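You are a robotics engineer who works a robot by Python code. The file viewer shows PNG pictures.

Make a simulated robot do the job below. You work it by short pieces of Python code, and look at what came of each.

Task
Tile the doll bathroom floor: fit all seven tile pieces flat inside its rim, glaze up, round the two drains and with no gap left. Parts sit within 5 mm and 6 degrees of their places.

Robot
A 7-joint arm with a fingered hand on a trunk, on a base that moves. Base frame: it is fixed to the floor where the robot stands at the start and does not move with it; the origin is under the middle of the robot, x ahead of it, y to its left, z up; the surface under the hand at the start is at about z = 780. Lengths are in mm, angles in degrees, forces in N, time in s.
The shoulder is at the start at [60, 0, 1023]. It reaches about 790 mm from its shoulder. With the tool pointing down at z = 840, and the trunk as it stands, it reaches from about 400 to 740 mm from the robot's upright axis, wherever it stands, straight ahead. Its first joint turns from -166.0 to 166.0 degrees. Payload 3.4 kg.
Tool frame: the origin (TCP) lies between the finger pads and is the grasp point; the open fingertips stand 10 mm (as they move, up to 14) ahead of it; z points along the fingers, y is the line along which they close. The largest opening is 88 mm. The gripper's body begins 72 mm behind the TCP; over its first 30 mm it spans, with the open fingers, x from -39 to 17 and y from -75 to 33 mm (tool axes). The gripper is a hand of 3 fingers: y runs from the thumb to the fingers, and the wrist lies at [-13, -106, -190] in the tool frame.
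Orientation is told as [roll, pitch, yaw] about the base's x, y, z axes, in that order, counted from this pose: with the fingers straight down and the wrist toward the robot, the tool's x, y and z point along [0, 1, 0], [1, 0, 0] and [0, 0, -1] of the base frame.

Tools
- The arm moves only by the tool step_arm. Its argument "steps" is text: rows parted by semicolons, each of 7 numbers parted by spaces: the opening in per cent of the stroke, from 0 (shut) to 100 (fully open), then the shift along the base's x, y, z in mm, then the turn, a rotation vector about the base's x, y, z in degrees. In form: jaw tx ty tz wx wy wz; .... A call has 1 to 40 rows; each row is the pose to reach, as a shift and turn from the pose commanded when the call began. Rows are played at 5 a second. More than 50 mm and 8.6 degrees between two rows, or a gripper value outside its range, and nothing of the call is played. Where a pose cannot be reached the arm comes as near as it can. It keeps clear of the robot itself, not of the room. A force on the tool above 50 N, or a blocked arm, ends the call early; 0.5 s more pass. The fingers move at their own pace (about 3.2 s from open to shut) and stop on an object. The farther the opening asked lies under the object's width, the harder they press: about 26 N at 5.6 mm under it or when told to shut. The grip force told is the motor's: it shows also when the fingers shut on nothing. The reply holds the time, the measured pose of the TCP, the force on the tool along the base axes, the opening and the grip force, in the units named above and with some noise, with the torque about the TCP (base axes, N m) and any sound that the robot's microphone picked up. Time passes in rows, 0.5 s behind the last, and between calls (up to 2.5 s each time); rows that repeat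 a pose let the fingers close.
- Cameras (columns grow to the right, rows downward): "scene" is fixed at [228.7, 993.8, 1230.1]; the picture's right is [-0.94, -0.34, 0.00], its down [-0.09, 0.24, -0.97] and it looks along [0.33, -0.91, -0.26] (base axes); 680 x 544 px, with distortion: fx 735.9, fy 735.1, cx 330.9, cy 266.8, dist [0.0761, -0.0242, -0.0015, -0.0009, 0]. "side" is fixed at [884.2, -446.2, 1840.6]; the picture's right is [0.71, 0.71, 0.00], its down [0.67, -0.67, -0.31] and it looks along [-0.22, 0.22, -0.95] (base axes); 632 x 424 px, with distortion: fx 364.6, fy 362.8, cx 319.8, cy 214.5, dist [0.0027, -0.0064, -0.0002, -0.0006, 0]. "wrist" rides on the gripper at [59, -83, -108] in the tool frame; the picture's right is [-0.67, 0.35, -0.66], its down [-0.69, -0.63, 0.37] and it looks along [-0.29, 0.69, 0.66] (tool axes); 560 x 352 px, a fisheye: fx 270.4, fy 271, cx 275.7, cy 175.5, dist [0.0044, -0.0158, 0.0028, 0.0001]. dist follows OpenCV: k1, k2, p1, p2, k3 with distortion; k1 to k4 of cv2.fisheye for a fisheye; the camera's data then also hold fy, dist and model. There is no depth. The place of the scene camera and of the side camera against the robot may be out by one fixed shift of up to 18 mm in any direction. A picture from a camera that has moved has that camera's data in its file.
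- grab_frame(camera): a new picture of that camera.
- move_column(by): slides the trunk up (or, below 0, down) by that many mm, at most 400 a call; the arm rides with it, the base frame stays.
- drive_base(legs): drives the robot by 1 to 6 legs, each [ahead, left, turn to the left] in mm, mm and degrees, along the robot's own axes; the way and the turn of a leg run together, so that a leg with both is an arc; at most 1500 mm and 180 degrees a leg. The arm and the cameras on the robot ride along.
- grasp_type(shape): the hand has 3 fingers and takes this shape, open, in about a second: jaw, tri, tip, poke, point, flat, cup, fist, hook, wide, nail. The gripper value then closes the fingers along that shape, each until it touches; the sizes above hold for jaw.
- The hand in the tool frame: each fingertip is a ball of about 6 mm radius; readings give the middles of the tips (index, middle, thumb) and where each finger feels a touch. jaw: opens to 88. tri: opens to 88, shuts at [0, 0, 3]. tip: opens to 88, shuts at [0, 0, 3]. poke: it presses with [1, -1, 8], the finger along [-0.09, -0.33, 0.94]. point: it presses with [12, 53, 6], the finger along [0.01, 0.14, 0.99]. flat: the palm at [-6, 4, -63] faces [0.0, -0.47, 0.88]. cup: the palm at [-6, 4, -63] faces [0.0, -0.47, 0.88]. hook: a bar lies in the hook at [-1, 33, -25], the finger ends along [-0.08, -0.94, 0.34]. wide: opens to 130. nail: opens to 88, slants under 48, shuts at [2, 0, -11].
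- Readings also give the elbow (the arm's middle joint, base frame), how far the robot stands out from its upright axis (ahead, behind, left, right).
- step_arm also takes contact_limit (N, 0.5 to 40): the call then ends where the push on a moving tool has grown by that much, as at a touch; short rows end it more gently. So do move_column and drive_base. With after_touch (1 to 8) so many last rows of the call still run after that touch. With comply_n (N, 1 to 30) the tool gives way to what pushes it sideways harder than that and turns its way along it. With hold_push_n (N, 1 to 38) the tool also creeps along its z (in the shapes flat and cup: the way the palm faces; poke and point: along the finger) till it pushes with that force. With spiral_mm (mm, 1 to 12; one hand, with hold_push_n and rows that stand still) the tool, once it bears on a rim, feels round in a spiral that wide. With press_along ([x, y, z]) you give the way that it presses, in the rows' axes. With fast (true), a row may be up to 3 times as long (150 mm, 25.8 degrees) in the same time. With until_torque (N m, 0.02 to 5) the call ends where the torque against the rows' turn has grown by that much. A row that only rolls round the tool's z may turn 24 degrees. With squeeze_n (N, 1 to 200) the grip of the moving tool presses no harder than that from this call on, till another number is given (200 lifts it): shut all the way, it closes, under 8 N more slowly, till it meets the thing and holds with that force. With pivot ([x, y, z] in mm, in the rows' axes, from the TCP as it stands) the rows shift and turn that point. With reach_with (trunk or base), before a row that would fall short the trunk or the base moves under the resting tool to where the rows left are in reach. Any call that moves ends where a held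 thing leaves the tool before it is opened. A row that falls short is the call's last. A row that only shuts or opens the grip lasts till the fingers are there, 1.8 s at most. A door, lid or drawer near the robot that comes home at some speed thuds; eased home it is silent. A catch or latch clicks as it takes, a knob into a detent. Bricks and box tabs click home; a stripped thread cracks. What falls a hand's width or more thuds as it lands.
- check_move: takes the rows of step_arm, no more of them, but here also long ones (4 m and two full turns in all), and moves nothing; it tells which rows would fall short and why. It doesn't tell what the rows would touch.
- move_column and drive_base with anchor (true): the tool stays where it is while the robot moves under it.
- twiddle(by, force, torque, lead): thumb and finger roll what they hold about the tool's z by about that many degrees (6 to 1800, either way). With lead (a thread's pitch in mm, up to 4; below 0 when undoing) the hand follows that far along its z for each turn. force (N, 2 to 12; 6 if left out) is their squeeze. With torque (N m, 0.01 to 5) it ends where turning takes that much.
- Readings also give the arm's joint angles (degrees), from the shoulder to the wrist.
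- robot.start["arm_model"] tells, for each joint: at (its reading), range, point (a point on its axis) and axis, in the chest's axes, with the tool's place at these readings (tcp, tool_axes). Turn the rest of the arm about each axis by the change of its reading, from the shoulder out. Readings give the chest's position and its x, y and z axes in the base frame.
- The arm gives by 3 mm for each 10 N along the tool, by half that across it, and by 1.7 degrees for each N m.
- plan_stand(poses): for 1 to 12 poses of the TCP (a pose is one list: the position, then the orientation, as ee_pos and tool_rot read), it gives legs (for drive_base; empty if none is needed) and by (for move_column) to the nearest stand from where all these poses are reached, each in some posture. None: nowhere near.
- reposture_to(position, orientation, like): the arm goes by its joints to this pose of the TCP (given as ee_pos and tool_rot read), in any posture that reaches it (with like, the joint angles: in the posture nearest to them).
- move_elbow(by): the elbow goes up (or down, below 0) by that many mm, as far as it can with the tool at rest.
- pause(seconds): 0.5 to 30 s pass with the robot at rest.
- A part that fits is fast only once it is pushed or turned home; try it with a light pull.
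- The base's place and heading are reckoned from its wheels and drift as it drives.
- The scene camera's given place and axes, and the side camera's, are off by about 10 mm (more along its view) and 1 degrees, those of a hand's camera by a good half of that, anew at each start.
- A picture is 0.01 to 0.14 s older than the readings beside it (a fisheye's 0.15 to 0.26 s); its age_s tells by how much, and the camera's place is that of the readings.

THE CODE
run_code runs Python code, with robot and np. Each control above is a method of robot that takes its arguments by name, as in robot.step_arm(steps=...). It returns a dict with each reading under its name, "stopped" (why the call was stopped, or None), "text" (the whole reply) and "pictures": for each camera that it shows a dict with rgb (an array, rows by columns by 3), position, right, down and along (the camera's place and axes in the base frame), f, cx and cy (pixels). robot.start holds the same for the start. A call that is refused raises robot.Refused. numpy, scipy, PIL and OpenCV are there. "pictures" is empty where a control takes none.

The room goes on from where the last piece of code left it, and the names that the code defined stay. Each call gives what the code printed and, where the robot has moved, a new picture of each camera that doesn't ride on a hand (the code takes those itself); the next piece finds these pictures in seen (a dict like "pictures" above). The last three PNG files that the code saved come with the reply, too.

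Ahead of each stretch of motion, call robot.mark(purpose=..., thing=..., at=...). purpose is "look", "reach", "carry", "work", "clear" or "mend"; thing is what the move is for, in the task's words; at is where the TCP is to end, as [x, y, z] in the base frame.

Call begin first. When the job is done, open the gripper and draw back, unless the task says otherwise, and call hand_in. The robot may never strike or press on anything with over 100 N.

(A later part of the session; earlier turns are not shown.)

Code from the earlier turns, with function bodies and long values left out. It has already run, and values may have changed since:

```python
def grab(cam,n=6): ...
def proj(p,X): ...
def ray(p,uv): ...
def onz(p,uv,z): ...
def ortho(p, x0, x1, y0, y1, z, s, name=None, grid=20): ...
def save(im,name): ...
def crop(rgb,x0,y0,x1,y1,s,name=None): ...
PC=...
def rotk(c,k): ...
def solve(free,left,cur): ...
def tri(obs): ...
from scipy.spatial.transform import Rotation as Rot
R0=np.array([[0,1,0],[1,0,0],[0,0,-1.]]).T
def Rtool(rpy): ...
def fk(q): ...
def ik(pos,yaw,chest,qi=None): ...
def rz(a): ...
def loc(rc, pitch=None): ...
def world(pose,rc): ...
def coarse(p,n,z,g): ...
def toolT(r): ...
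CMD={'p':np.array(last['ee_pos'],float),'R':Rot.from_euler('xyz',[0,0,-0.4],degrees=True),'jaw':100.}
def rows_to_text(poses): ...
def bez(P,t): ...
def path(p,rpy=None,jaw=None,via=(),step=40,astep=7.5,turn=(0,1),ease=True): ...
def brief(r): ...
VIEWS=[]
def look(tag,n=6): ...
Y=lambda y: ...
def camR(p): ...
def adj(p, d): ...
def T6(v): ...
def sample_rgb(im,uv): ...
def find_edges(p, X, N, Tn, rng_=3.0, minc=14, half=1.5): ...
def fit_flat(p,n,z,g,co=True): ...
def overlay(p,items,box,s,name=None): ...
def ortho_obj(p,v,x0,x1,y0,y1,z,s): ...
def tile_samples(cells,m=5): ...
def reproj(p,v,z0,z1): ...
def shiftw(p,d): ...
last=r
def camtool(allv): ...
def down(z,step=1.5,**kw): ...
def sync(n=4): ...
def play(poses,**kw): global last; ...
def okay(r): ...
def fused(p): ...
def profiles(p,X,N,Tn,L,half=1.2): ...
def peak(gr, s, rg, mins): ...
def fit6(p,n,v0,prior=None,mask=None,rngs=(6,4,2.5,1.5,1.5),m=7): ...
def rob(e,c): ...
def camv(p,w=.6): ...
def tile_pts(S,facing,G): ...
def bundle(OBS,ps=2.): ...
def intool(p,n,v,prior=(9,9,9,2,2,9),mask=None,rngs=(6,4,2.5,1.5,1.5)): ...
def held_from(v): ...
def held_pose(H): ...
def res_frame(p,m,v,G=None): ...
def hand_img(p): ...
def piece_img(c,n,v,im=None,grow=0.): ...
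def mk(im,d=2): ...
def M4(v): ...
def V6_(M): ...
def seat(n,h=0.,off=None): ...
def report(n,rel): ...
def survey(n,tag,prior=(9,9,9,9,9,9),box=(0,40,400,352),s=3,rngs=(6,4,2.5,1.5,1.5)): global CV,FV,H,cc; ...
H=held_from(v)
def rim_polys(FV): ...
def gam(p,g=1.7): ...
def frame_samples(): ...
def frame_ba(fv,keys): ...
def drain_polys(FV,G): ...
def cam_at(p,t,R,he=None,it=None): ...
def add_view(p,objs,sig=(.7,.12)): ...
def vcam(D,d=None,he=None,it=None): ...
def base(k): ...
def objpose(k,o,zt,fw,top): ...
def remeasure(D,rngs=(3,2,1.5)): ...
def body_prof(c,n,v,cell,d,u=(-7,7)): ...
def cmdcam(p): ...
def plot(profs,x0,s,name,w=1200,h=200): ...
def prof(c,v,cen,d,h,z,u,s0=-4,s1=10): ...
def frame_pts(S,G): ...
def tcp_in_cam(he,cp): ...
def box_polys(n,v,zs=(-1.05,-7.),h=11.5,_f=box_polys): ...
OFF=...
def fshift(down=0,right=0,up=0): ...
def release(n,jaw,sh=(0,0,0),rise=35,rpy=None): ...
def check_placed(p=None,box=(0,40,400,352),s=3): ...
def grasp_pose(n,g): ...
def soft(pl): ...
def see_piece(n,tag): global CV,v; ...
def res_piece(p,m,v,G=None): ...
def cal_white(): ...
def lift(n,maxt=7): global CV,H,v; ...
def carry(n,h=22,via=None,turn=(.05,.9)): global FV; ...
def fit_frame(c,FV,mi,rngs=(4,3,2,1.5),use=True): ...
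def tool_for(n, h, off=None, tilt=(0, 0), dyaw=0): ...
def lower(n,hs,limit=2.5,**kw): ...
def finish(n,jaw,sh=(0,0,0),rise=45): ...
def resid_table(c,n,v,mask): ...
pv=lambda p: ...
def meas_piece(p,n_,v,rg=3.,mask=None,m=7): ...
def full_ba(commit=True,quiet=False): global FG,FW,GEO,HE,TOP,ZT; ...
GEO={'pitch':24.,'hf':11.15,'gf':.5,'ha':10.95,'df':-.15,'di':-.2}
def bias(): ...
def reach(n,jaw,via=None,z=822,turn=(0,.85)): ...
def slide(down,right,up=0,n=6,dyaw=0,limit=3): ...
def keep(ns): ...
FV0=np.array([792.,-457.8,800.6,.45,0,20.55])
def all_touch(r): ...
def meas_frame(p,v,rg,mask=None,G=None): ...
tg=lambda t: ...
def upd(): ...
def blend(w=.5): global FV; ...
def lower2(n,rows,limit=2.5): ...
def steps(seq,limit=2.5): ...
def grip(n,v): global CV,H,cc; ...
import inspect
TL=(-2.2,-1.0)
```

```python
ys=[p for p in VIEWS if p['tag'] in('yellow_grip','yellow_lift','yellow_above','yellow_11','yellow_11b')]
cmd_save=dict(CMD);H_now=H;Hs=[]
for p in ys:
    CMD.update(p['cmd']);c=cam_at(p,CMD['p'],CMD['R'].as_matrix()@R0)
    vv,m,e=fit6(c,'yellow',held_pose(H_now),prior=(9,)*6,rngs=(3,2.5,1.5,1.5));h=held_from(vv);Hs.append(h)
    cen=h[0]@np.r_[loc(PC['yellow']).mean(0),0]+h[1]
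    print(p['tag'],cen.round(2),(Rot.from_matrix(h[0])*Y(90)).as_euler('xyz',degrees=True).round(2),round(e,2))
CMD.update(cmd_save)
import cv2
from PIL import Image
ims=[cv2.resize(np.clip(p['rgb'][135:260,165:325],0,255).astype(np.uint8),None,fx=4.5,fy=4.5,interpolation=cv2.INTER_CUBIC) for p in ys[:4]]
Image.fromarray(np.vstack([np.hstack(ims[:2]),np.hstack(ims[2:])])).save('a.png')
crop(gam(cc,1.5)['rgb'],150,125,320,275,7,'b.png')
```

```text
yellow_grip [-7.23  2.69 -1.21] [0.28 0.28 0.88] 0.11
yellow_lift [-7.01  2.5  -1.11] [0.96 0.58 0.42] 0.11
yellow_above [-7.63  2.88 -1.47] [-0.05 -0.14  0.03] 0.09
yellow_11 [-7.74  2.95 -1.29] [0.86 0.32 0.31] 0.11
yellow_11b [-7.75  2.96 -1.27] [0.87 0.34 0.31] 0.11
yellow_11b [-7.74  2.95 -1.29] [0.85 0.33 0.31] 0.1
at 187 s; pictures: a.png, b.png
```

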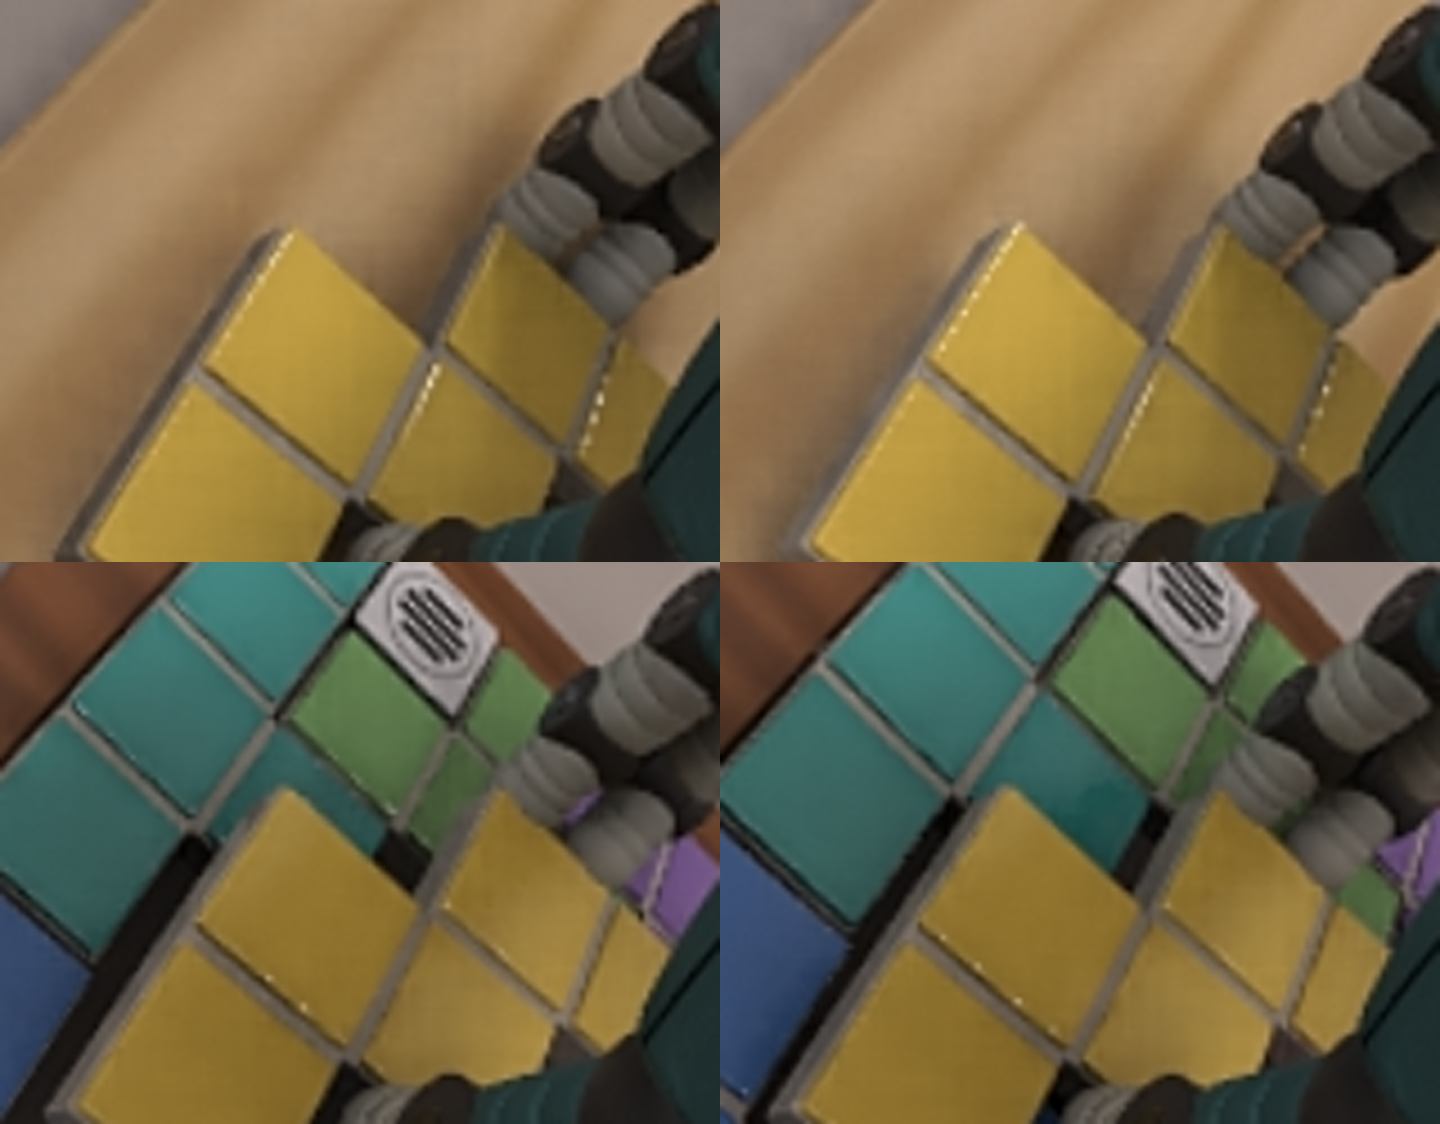

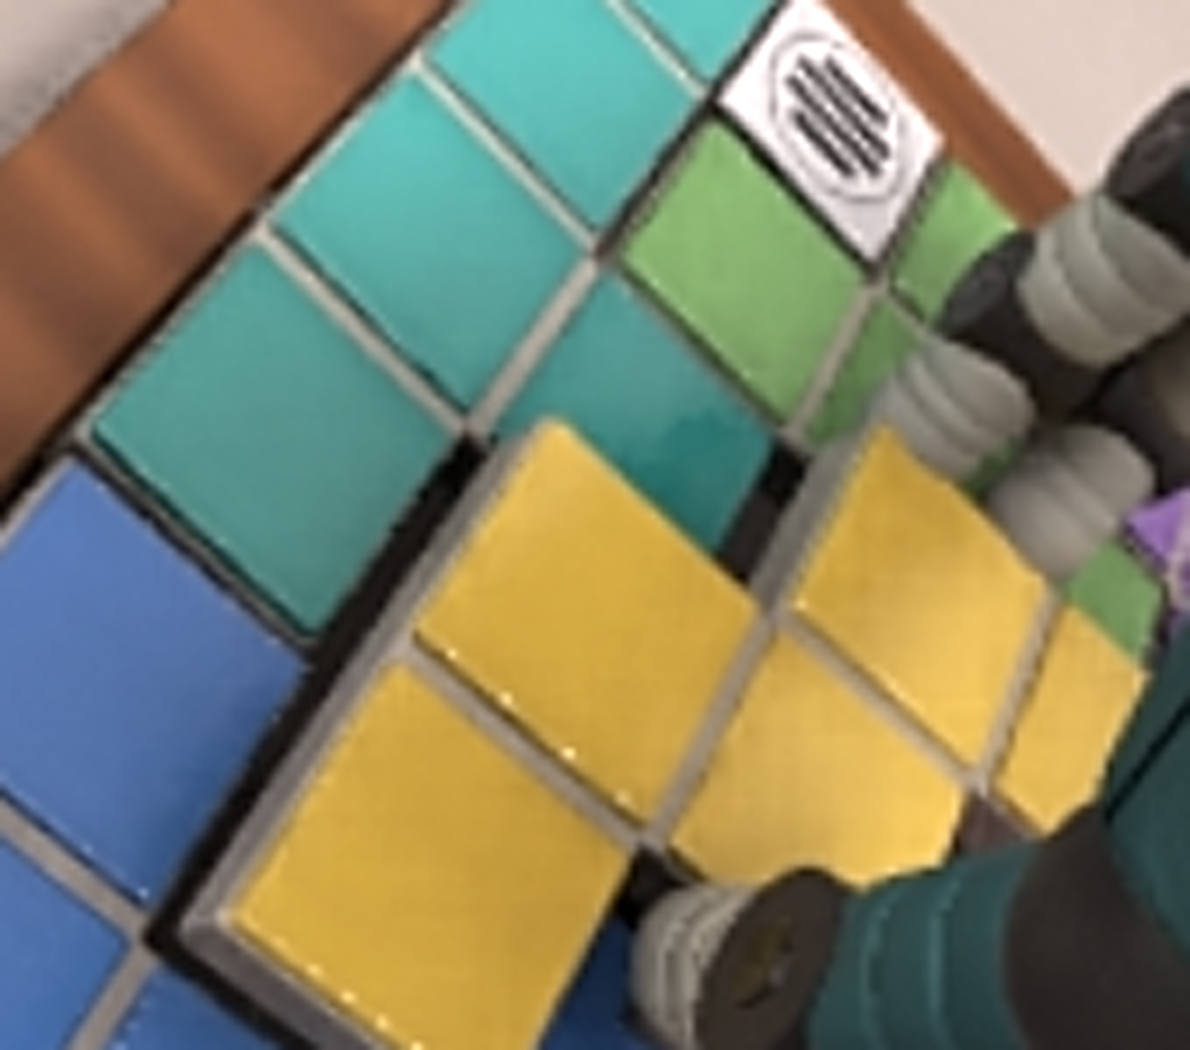

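```python
TL=(-1.9,-.9)
r=lower2('yellow',[(11.6,(.8,.5),(-1.5,-.7),.1),(11.0,(.35,.72),TL,.35),(10.4,(.25,.75),TL,.4),(10.0,(.25,.75),TL,.4),(9.8,(.25,.75),TL,.4)],limit=2.0);survey('yellow','yellow_10')
```

```text
t 188.5 pos [753.4, -521.1, 814.8] rot [-2.1, -1.5, 20.6] F [-0.1, -0.7, 0.3] w 40.5 gf 13.7 
  tips [[5.1, 25.9, 3.0], [-9.9, 27.2, 3.2], [0.1, -28.2, 3.2]] q [96.3, 86.0, 67.4, 85.0, -52.1, 38.2, -55.0] trunk [-584.0, 6.0] stop stopped in row 5: the force on the tool changed by as much as was asked; the commanded pose now lies on the row's line, as far along as the tool got
  > touch: [[4.3, 23.8, 3.1], [-9.4, 21.8, 3.5], [1.5, -25.7, 2.3]]
  > joints allow a turn about the tool's z of: [200.0, -60.0]
  > stopped in row 5: the force on the tool changed by as much as was asked; the commanded pose now lies on the row's line, as far along as the tool got
  sync [ 753.21 -521.96  814.92] [0.38 0.43 0.32]
held [ 773.35 -541.88  814.38    1.03   -1.42  -68.65] 0.1 115
frame [ 792.53 -458.38  800.55    0.46   -0.07   20.82] 0.11 36
  yellow off (down,right,up) [-0.14 -0.69 10.05] angles [-1.88 -0.96  0.56]  cells [((2, 3), -0.4, -0.9, 11.3), ((2, 2), -0.2, -0.9, 10.5), ((3, 2), -0.2, -0.6, 10.1), ((3, 1), 0.0, -0.6, 9.3), ((4, 1), 0.0, -0.4, 8.9)]
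at 189 s; pictures: scene, side, a.png
```

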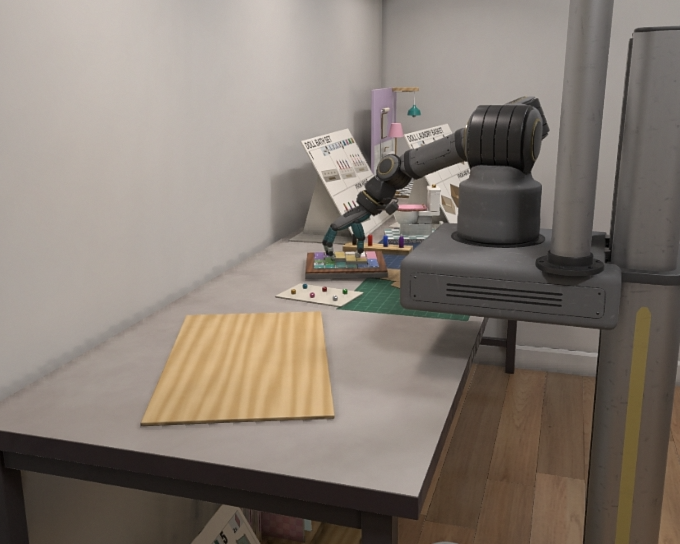

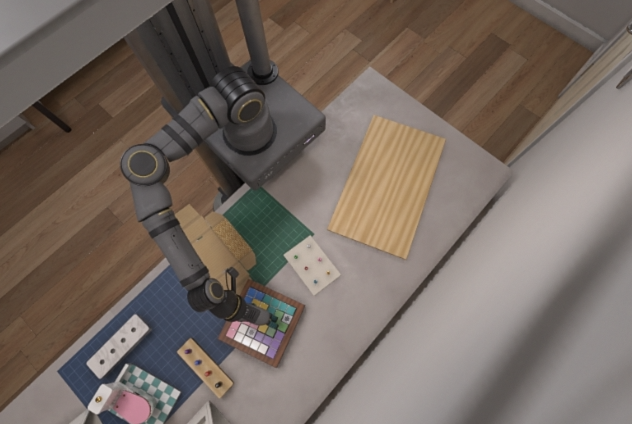

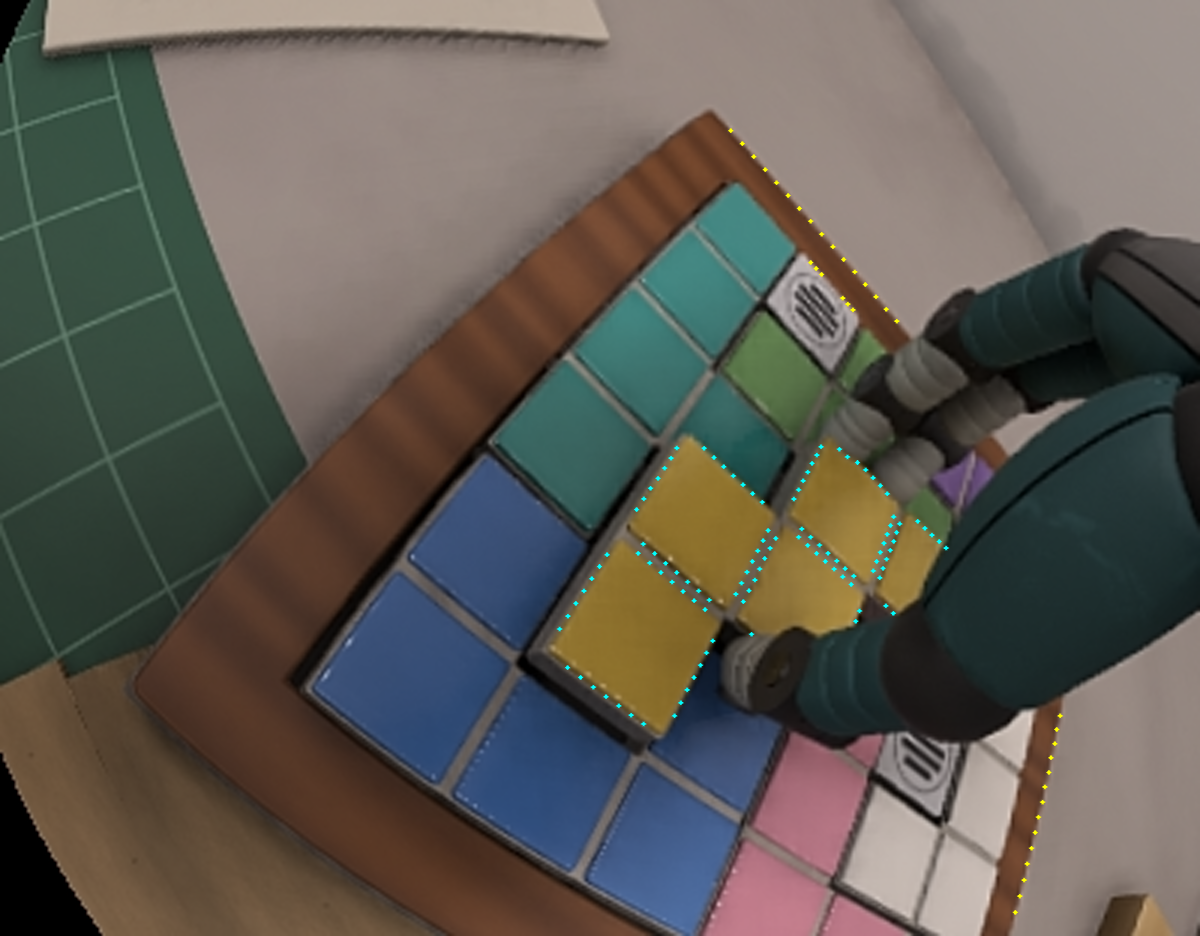

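```python
r=steps([(.2,.6,-.1),(.3,1.0,-.3),(.3,1.05,-.5)],limit=3);survey('yellow','yellow_9')
```

```text
t 189.4 pos [753.5, -522.3, 814.3] rot [-2.0, -1.5, 20.6] F [0.5, 0.4, 2.4] w 40.5 gf 14.3 
  tips [[5.1, 25.9, 3.0], [-9.9, 27.2, 3.2], [0.5, -27.9, 2.4]] q [96.3, 86.2, 67.5, 84.7, -51.9, 38.4, -55.3] trunk [-584.0, 6.0] stop None
  > touch: [[4.9, 22.8, 2.3], [-8.5, 22.9, 2.7], [0.7, -24.7, 4.4]]
  > joints allow a turn about the tool's z of: [200.0, -60.0]
held [ 773.48 -542.95  813.86    1.02   -1.42  -68.67] 0.12 116
frame [ 792.43 -458.68  799.94    0.48    0.04   20.83] 0.09 36
  yellow off (down,right,up) [-0.06  0.1  10.05] angles [-1.9  -1.05  0.52]  cells [((2, 3), -0.3, -0.1, 11.4), ((2, 2), -0.1, -0.1, 10.6), ((3, 2), -0.1, 0.1, 10.1), ((3, 1), 0.1, 0.2, 9.3), ((4, 1), 0.1, 0.4, 8.9)]
at 189 s; pictures: scene, side, a.png
```

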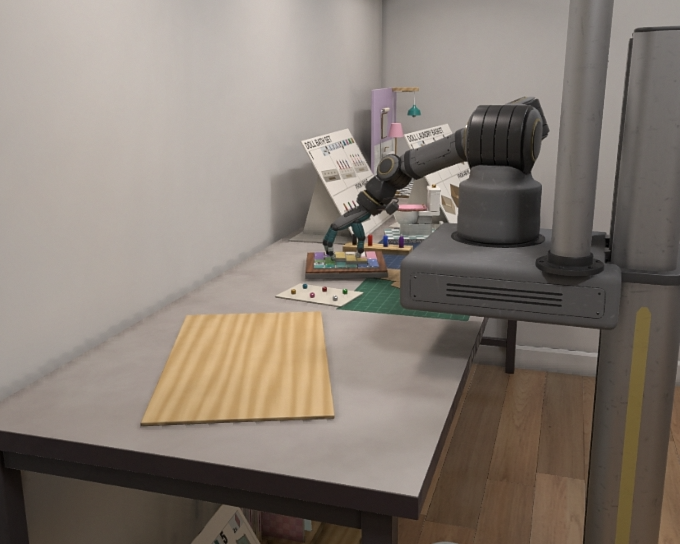

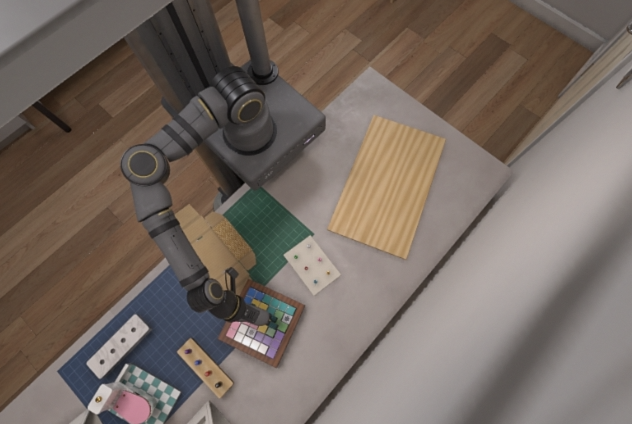

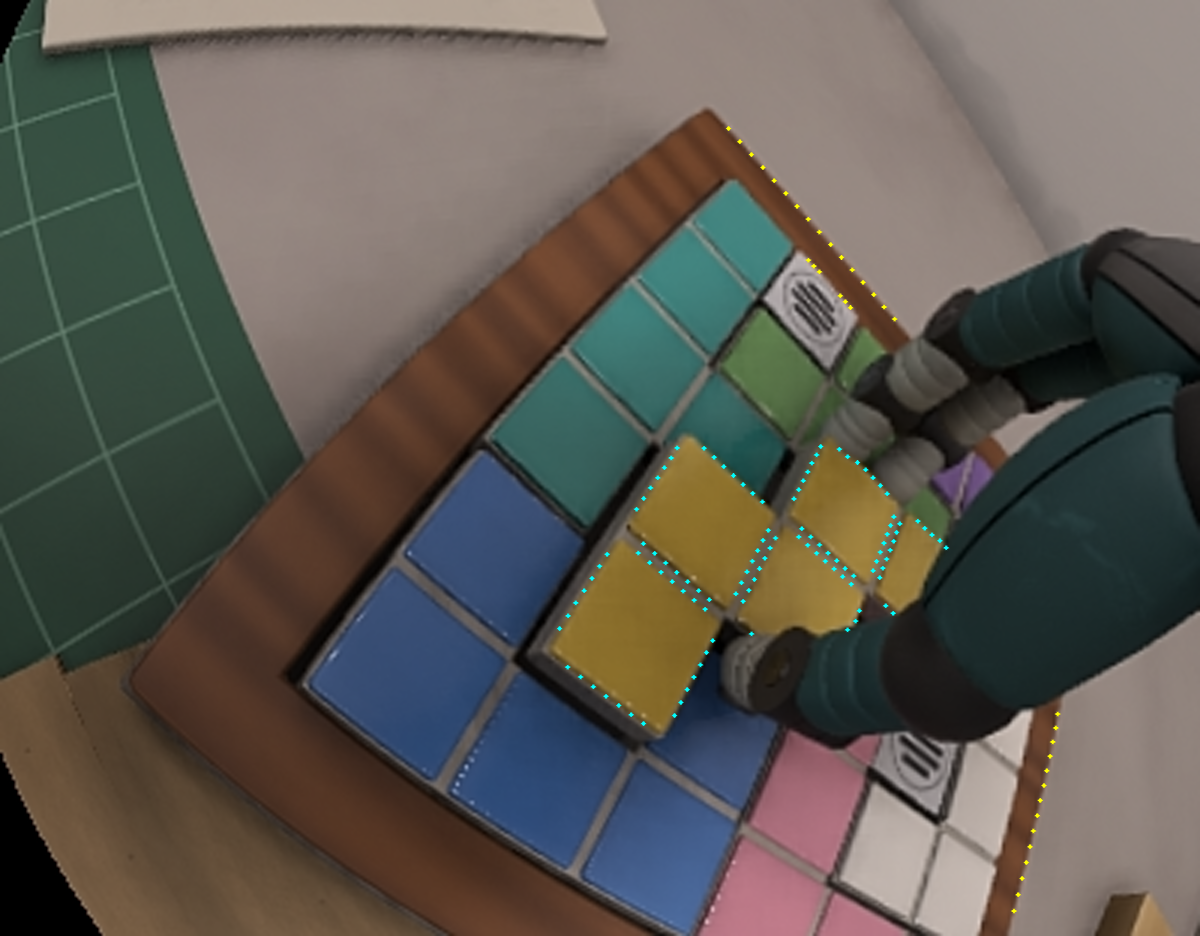

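```python
print(last['text'])
g=robot.grab_frame(camera='wrist');print(g.keys());print(g['text'])
print([(p['tag'],p['r']['contact_force'],p['r']['torque']) for p in VIEWS[-22:]])
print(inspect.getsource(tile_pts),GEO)
crop(gam(cc,1.6)['rgb'],150,135,320,275,7,'b.png');
```

```text
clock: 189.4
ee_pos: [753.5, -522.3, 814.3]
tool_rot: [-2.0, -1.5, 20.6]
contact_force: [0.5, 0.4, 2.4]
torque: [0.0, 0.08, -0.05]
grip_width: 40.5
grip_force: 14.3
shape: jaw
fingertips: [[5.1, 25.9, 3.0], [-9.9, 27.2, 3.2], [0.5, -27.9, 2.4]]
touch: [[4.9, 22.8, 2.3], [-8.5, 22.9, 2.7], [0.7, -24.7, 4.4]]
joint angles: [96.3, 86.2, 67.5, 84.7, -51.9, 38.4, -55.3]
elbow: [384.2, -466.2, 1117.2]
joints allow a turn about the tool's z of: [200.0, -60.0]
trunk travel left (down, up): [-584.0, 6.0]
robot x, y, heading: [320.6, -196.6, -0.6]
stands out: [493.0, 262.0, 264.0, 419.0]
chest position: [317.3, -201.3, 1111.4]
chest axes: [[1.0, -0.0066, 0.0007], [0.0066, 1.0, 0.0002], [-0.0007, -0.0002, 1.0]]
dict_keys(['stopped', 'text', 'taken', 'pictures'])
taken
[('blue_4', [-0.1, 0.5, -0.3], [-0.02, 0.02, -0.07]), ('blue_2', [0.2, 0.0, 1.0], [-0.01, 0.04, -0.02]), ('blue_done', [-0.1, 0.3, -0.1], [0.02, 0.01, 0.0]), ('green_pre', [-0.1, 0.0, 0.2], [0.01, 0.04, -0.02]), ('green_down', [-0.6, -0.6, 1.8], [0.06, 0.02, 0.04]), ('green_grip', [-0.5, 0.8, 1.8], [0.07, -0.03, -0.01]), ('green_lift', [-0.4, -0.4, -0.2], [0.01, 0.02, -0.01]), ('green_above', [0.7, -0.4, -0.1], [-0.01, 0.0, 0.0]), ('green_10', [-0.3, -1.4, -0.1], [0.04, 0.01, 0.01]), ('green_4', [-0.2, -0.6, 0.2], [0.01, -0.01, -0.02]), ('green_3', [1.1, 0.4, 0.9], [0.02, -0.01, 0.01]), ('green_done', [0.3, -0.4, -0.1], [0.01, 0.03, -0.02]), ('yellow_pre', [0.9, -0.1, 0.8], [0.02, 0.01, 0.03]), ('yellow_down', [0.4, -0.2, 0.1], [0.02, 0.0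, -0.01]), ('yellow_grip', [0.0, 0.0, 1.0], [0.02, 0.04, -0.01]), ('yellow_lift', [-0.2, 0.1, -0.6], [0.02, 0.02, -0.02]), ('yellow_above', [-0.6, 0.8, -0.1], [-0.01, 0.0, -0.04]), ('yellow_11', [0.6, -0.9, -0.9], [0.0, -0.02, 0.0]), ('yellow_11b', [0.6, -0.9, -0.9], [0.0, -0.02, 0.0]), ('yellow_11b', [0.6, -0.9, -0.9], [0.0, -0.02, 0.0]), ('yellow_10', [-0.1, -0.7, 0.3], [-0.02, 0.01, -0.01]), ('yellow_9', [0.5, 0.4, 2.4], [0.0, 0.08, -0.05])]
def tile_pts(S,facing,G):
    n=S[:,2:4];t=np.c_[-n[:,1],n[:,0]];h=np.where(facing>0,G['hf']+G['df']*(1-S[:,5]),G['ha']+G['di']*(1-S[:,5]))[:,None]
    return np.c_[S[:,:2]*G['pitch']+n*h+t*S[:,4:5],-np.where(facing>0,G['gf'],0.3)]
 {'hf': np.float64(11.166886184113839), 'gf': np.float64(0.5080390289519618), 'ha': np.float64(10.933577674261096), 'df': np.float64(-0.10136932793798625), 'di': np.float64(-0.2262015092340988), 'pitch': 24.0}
at 189 s; pictures: b.png
```

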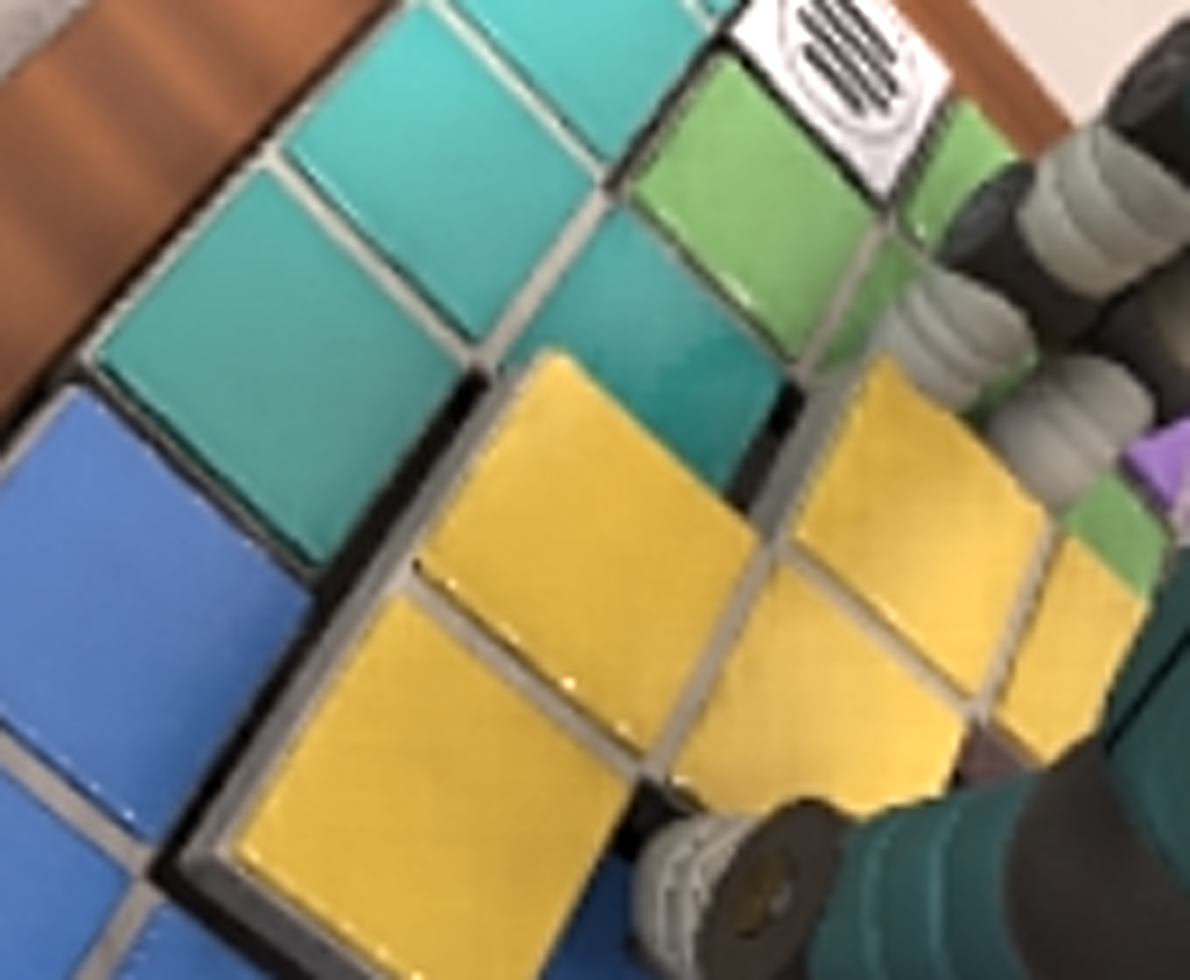

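```python
print(CMD['p'],tool_for('yellow',10.5,(.2,.7),(-3.5,-1.0),.45))
r=lower2('yellow',[(10.5,(.05,.55),(-2.2,-1.0),.5),(10.5,(.2,.7),(-2.8,-1.0),.45),(10.45,(.2,.7),(-3.5,-1.0),.45)],limit=3);survey('yellow','yellow_dip');print(last['torque']);check_placed()
crop(gam(cc,1.6)['rgb'],150,135,320,275,7,'b.png');
```

```text
[ 753.3  -523.05  814.42] (array([ 753.04, -523.47,  814.62]), array([-3.78, -1.32, 20.89]))
t 190.6 pos [753.5, -522.6, 814.4] rot [-3.7, -1.2, 20.6] F [0.5, 0.2, 3.4] w 40.4 gf 13.6 
  tips [[5.1, 25.9, 3.0], [-8.5, 26.1, 3.1], [0.5, -27.9, 2.4]] q [96.5, 85.2, 66.8, 86.2, -53.0, 36.4, -54.5] trunk [-584.0, 6.0] stop None
  > touch: [[5.2, 22.7, 3.5], [-8.7, 22.6, 2.8], [1.2, -26.0, 3.6]]
  > joints allow a turn about the tool's z of: [200.0, -70.0]
held [ 772.98 -543.5   815.14    1.43   -3.96  -69.04] 0.11 115
frame [ 792.15 -458.48  800.29    0.45   -0.19   20.82] 0.08 36
  yellow off (down,right,up) [0.16 0.71 9.8 ] angles [-4.4  -1.24  0.25]  cells [((2, 3), 0.1, 0.5, 12.4), ((2, 2), 0.2, 0.6, 10.6), ((3, 2), 0.1, 0.7, 10.1), ((3, 1), 0.2, 0.8, 8.2), ((4, 1), 0.2, 0.9, 7.7)]
[-0.04, 0.12, -0.03]
pink 52 0.14
  pink off (down,right,up) [1.14 0.61 0.44] angles [-1.68  0.22 -0.81]  cells [((5, 5), 1.6, 0.4, 1.5), ((5, 4), 1.3, 0.4, 0.8), ((5, 3), 0.9, 0.4, 0.1), ((4, 3), 0.9, 0.8, -0.0), ((3, 3), 0.9, 1.1, -0.1)]
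   if flat:  pink off (down,right,up) [1.04 0.49 0.  ] angles [ 0.    0.   -0.52]  cells [((5, 5), 1.3, 0.4, 0.0), ((5, 4), 1.1, 0.4, 0.0), ((5, 3), 0.9, 0.4, 0.0), ((4, 3), 0.9, 0.6, 0.0), ((3, 3), 0.9, 0.8, 0.0)]
white 85 0.12
  white off (down,right,up) [0.94 0.48 0.62] angles [ 0.08  0.24 -0.14]  cells [((1, 5), 0.9, 0.6, 0.4), ((2, 5), 0.9, 0.5, 0.5), ((3, 5), 0.9, 0.5, 0.6), ((4, 5), 0.9, 0.4, 0.7), ((4, 4), 0.9, 0.4, 0.8)]
   if flat:  white off (down,right,up) [0.55 1.25 0.  ] angles [ 0.    0.   -0.03]  cells [((1, 5), 0.6, 1.3, 0.0), ((2, 5), 0.6, 1.3, 0.0), ((3, 5), 0.6, 1.2, 0.0), ((4, 5), 0.6, 1.2, 0.0), ((4, 4), 0.5, 1.2, 0.0)]
purple not seen
teal 82 0.14
  teal off (down,right,up) [-1.28  0.6  -1.68] angles [-1.66 -1.02 -0.63]  cells [((0, 0), -1.3, 1.0, -1.1), ((1, 0), -1.3, 0.8, -1.6), ((2, 0), -1.3, 0.5, -2.0), ((3, 0), -1.3, 0.2, -2.4), ((2, 1), -1.1, 0.5, -1.3)]
   if flat:  teal off (down,right,up) [ 0.24 -0.08  0.  ] angles [0.   0.   0.65]  cells [((0, 0), 0.3, -0.5, 0.0), ((1, 0), 0.3, -0.2, 0.0), ((2, 0), 0.3, 0.0, 0.0), ((3, 0), 0.3, 0.3, 0.0), ((2, 1), 0.0, 0.0, 0.0)]
blue 102 0.07
  blue off (down,right,up) [0.04 1.02 0.06] angles [-0.01  0.13  0.79]  cells [((4, 0), 0.4, 0.8, 0.0), ((5, 0), 0.4, 1.2, 0.1), ((5, 1), 0.0, 1.2, 0.1), ((5, 2), -0.3, 1.2, 0.1), ((4, 2), -0.3, 0.8, 0.0)]
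   if flat:  blue off (down,right,up) [0.03 1.05 0.  ] angles [0.  0.  0.8]  cells [((4, 0), 0.4, 0.9, 0.0), ((5, 0), 0.4, 1.2, 0.0), ((5, 1), 0.0, 1.2, 0.0), ((5, 2), -0.3, 1.2, 0.0), ((4, 2), -0.3, 0.8, 0.0)]
green 45 0.11
  green off (down,right,up) [0.91 0.   0.2 ] angles [ 1.05 -0.47  0.92]  cells [((1, 3), 0.5, 0.1, -0.3), ((1, 2), 0.9, 0.1, 0.2), ((1, 1), 1.3, 0.1, 0.6), ((0, 2), 0.9, -0.3, 0.4)]
   if flat:  green off (down,right,up) [0.32 0.24 0.  ] angles [0.   0.   0.72]  cells [((1, 3), 0.0, 0.3, 0.0), ((1, 2), 0.3, 0.3, 0.0), ((1, 1), 0.6, 0.3, 0.0), ((0, 2), 0.3, 0.0, 0.0)]
at 191 s; pictures: scene, side, a.png, b.png
```

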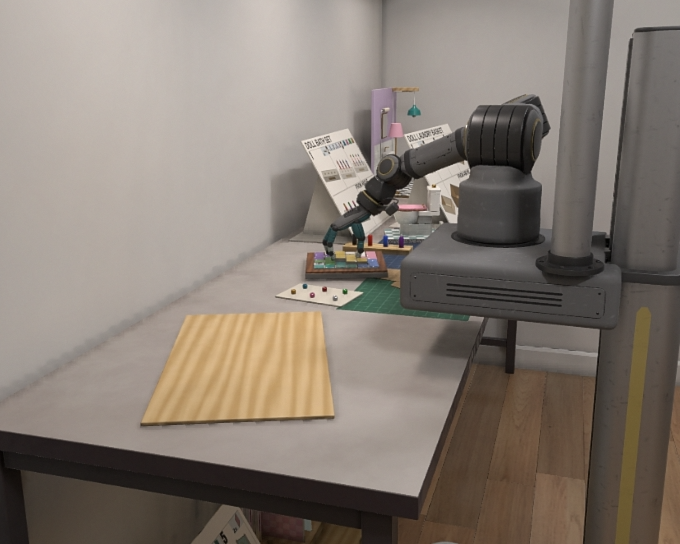

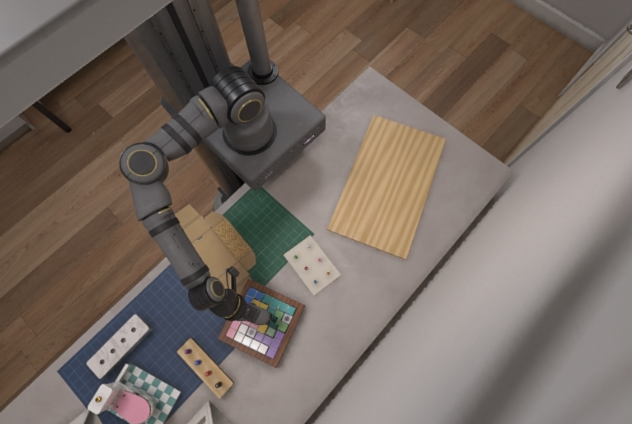

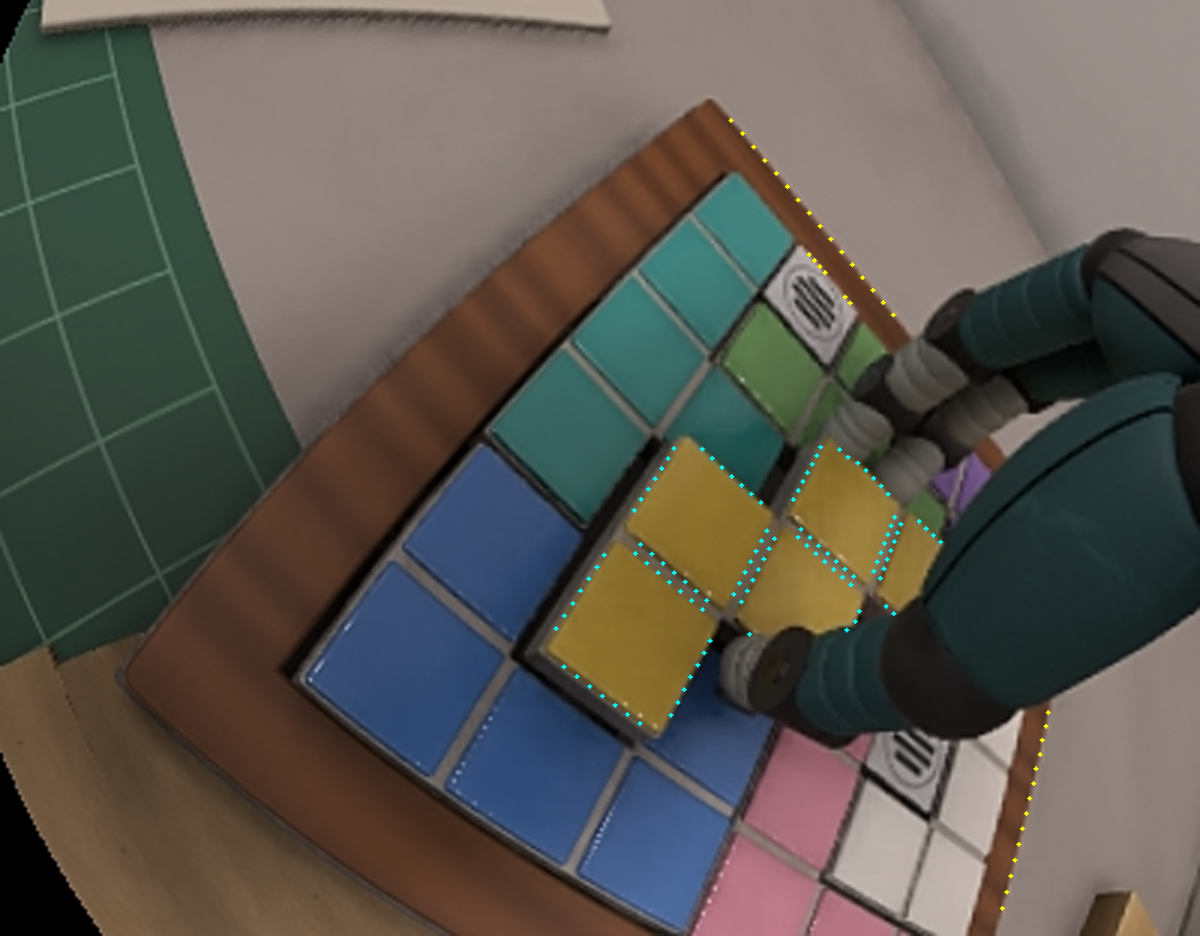

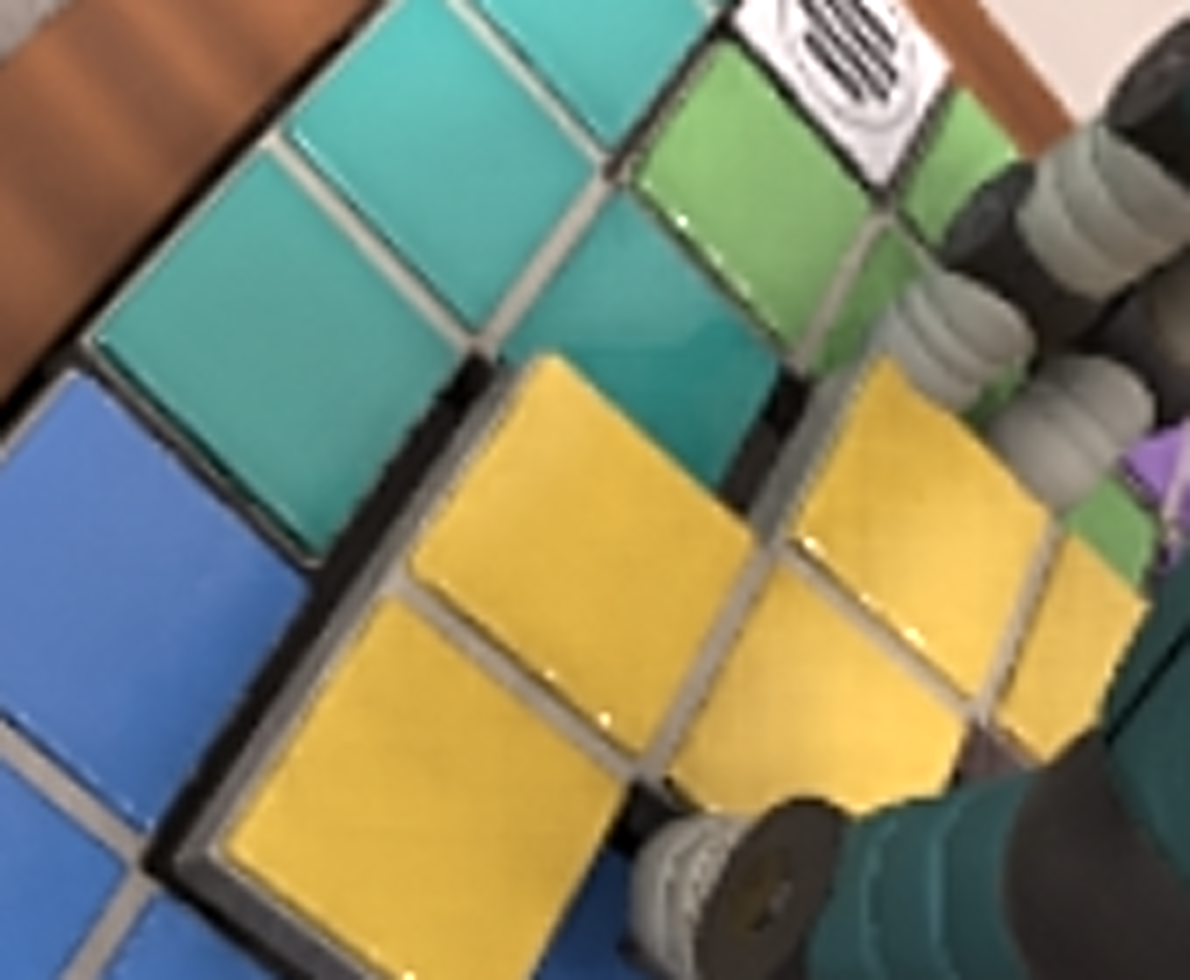

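```python
finish('yellow',62,sh=(0.05,-.2,.5))
```

```text
t 193.5 pos [752.8, -523.2, 861.2] rot [-0.1, -0.3, 20.6] F [0.9, -0.3, 0.4] w 54.6 gf 0.1 
  tips [[5.5, 33.4, 3.8], [-9.0, 33.7, 3.1], [-0.4, -34.2, 2.8]] q [96.3, 80.6, 70.3, 85.0, -48.0, 44.1, -52.8] trunk [-584.0, 6.0] stop None
  > joints allow a turn about the tool's z of: [200.0, -60.0]
frame [ 791.54 -458.22  800.78    0.85    0.07   20.78] 0.09 40
pink 67 0.1
  pink off (down,right,up) [1.08 0.26 0.8 ] angles [-2.44  0.69 -1.13]  cells [((5, 5), 1.7, -0.1, 2.4), ((5, 4), 1.3, -0.0, 1.4), ((5, 3), 0.8, -0.0, 0.4), ((4, 3), 0.8, 0.5, 0.1), ((3, 3), 0.8, 0.9, -0.2)]
   if flat:  pink off (down,right,up) [0.92 0.43 0.  ] angles [ 0.    0.   -0.44]  cells [((5, 5), 1.2, 0.3, 0.0), ((5, 4), 1.0, 0.3, 0.0), ((5, 3), 0.8, 0.3, 0.0), ((4, 3), 0.8, 0.5, 0.0), ((3, 3), 0.8, 0.7, 0.0)]
white 78 0.07
  white off (down,right,up) [ 1.66 -1.37  2.8 ] angles [1.17 0.35 0.19]  cells [((1, 5), 1.6, -1.5, 2.4), ((2, 5), 1.6, -1.4, 2.6), ((3, 5), 1.6, -1.4, 2.7), ((4, 5), 1.6, -1.3, 2.9), ((4, 4), 1.7, -1.3, 3.4)]
   if flat:  white off (down,right,up) [0.56 0.86 0.  ] angles [0.   0.   0.34]  cells [((1, 5), 0.5, 0.6, 0.0), ((2, 5), 0.5, 0.7, 0.0), ((3, 5), 0.5, 0.9, 0.0), ((4, 5), 0.5, 1.0, 0.0), ((4, 4), 0.7, 1.0, 0.0)]
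purple 64 0.09
  purple off (down,right,up) [ 1.63 -1.12  1.77] angles [ 1.05 -1.59  1.07]  cells [((0, 3), 2.1, -1.4, 2.6), ((0, 4), 1.6, -1.4, 2.2), ((0, 5), 1.2, -1.4, 1.7), ((2, 4), 1.6, -0.5, 0.8), ((1, 4), 1.6, -0.9, 1.5)]
   if flat:  purple off (down,right,up) [-0.69  0.06  0.  ] angles [0.   0.   0.14]  cells [((0, 3), -0.6, 0.0, 0.0), ((0, 4), -0.7, 0.0, 0.0), ((0, 5), -0.7, 0.0, 0.0), ((2, 4), -0.7, 0.1, 0.0), ((1, 4), -0.7, 0.1, 0.0)]
teal 91 0.19
  teal off (down,right,up) [-0.55  0.68 -1.54] angles [ 0.28 -0.91 -0.13]  cells [((0, 0), -0.6, 0.8, -0.9), ((1, 0), -0.6, 0.7, -1.3), ((2, 0), -0.6, 0.7, -1.7), ((3, 0), -0.6, 0.6, -2.1), ((2, 1), -0.5, 0.7, -1.8)]
   if flat:  teal off (down,right,up) [0.32 0.19 0.  ] angles [ 0.    0.   -0.61]  cells [((0, 0), 0.3, 0.6, 0.0), ((1, 0), 0.3, 0.3, 0.0), ((2, 0), 0.3, 0.1, 0.0), ((3, 0), 0.3, -0.2, 0.0), ((2, 1), 0.5, 0.1, 0.0)]
blue 91 0.14
  blue off (down,right,up) [-0.1   1.23 -0.5 ] angles [ 0.36 -0.21  0.79]  cells [((4, 0), 0.2, 1.0, -0.3), ((5, 0), 0.2, 1.4, -0.4), ((5, 1), -0.1, 1.4, -0.5), ((5, 2), -0.4, 1.4, -0.7), ((4, 2), -0.4, 1.0, -0.6)]
   if flat:  blue off (down,right,up) [0.01 1.03 0.  ] angles [0.   0.   0.77]  cells [((4, 0), 0.3, 0.8, 0.0), ((5, 0), 0.3, 1.2, 0.0), ((5, 1), 0.0, 1.2, 0.0), ((5, 2), -0.3, 1.2, 0.0), ((4, 2), -0.3, 0.8, 0.0)]
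green 112 0.14
  green off (down,right,up) [ 1.71 -0.18  1.29] angles [0.83 0.1  0.49]  cells [((1, 3), 1.5, -0.1, 1.0), ((1, 2), 1.7, -0.1, 1.3), ((1, 1), 1.9, -0.1, 1.6), ((0, 2), 1.7, -0.3, 1.3)]
   if flat:  green off (down,right,up) [0.72 0.28 0.  ] angles [ 0.  0. -0.]  cells [((1, 3), 0.7, 0.3, 0.0), ((1, 2), 0.7, 0.3, 0.0), ((1, 1), 0.7, 0.3, 0.0), ((0, 2), 0.7, 0.3, 0.0)]
yellow 128 0.12
  yellow off (down,right,up) [0.29 0.37 1.14] angles [ 0.48  0.43 -0.26]  cells [((2, 3), 0.4, 0.5, 0.8), ((2, 2), 0.3, 0.5, 1.0), ((3, 2), 0.3, 0.3, 1.1), ((3, 1), 0.2, 0.3, 1.3), ((4, 1), 0.2, 0.2, 1.5)]
   if flat:  yellow off (down,right,up) [-0.22  0.74  0.  ] angles [ 0.    0.   -0.26]  cells [((2, 3), -0.1, 0.8, 0.0), ((2, 2), -0.2, 0.8, 0.0), ((3, 2), -0.2, 0.7, 0.0), ((3, 1), -0.3, 0.7, 0.0), ((4, 1), -0.3, 0.6, 0.0)]
at 193 s; pictures: scene, side, a.png, b.png
```

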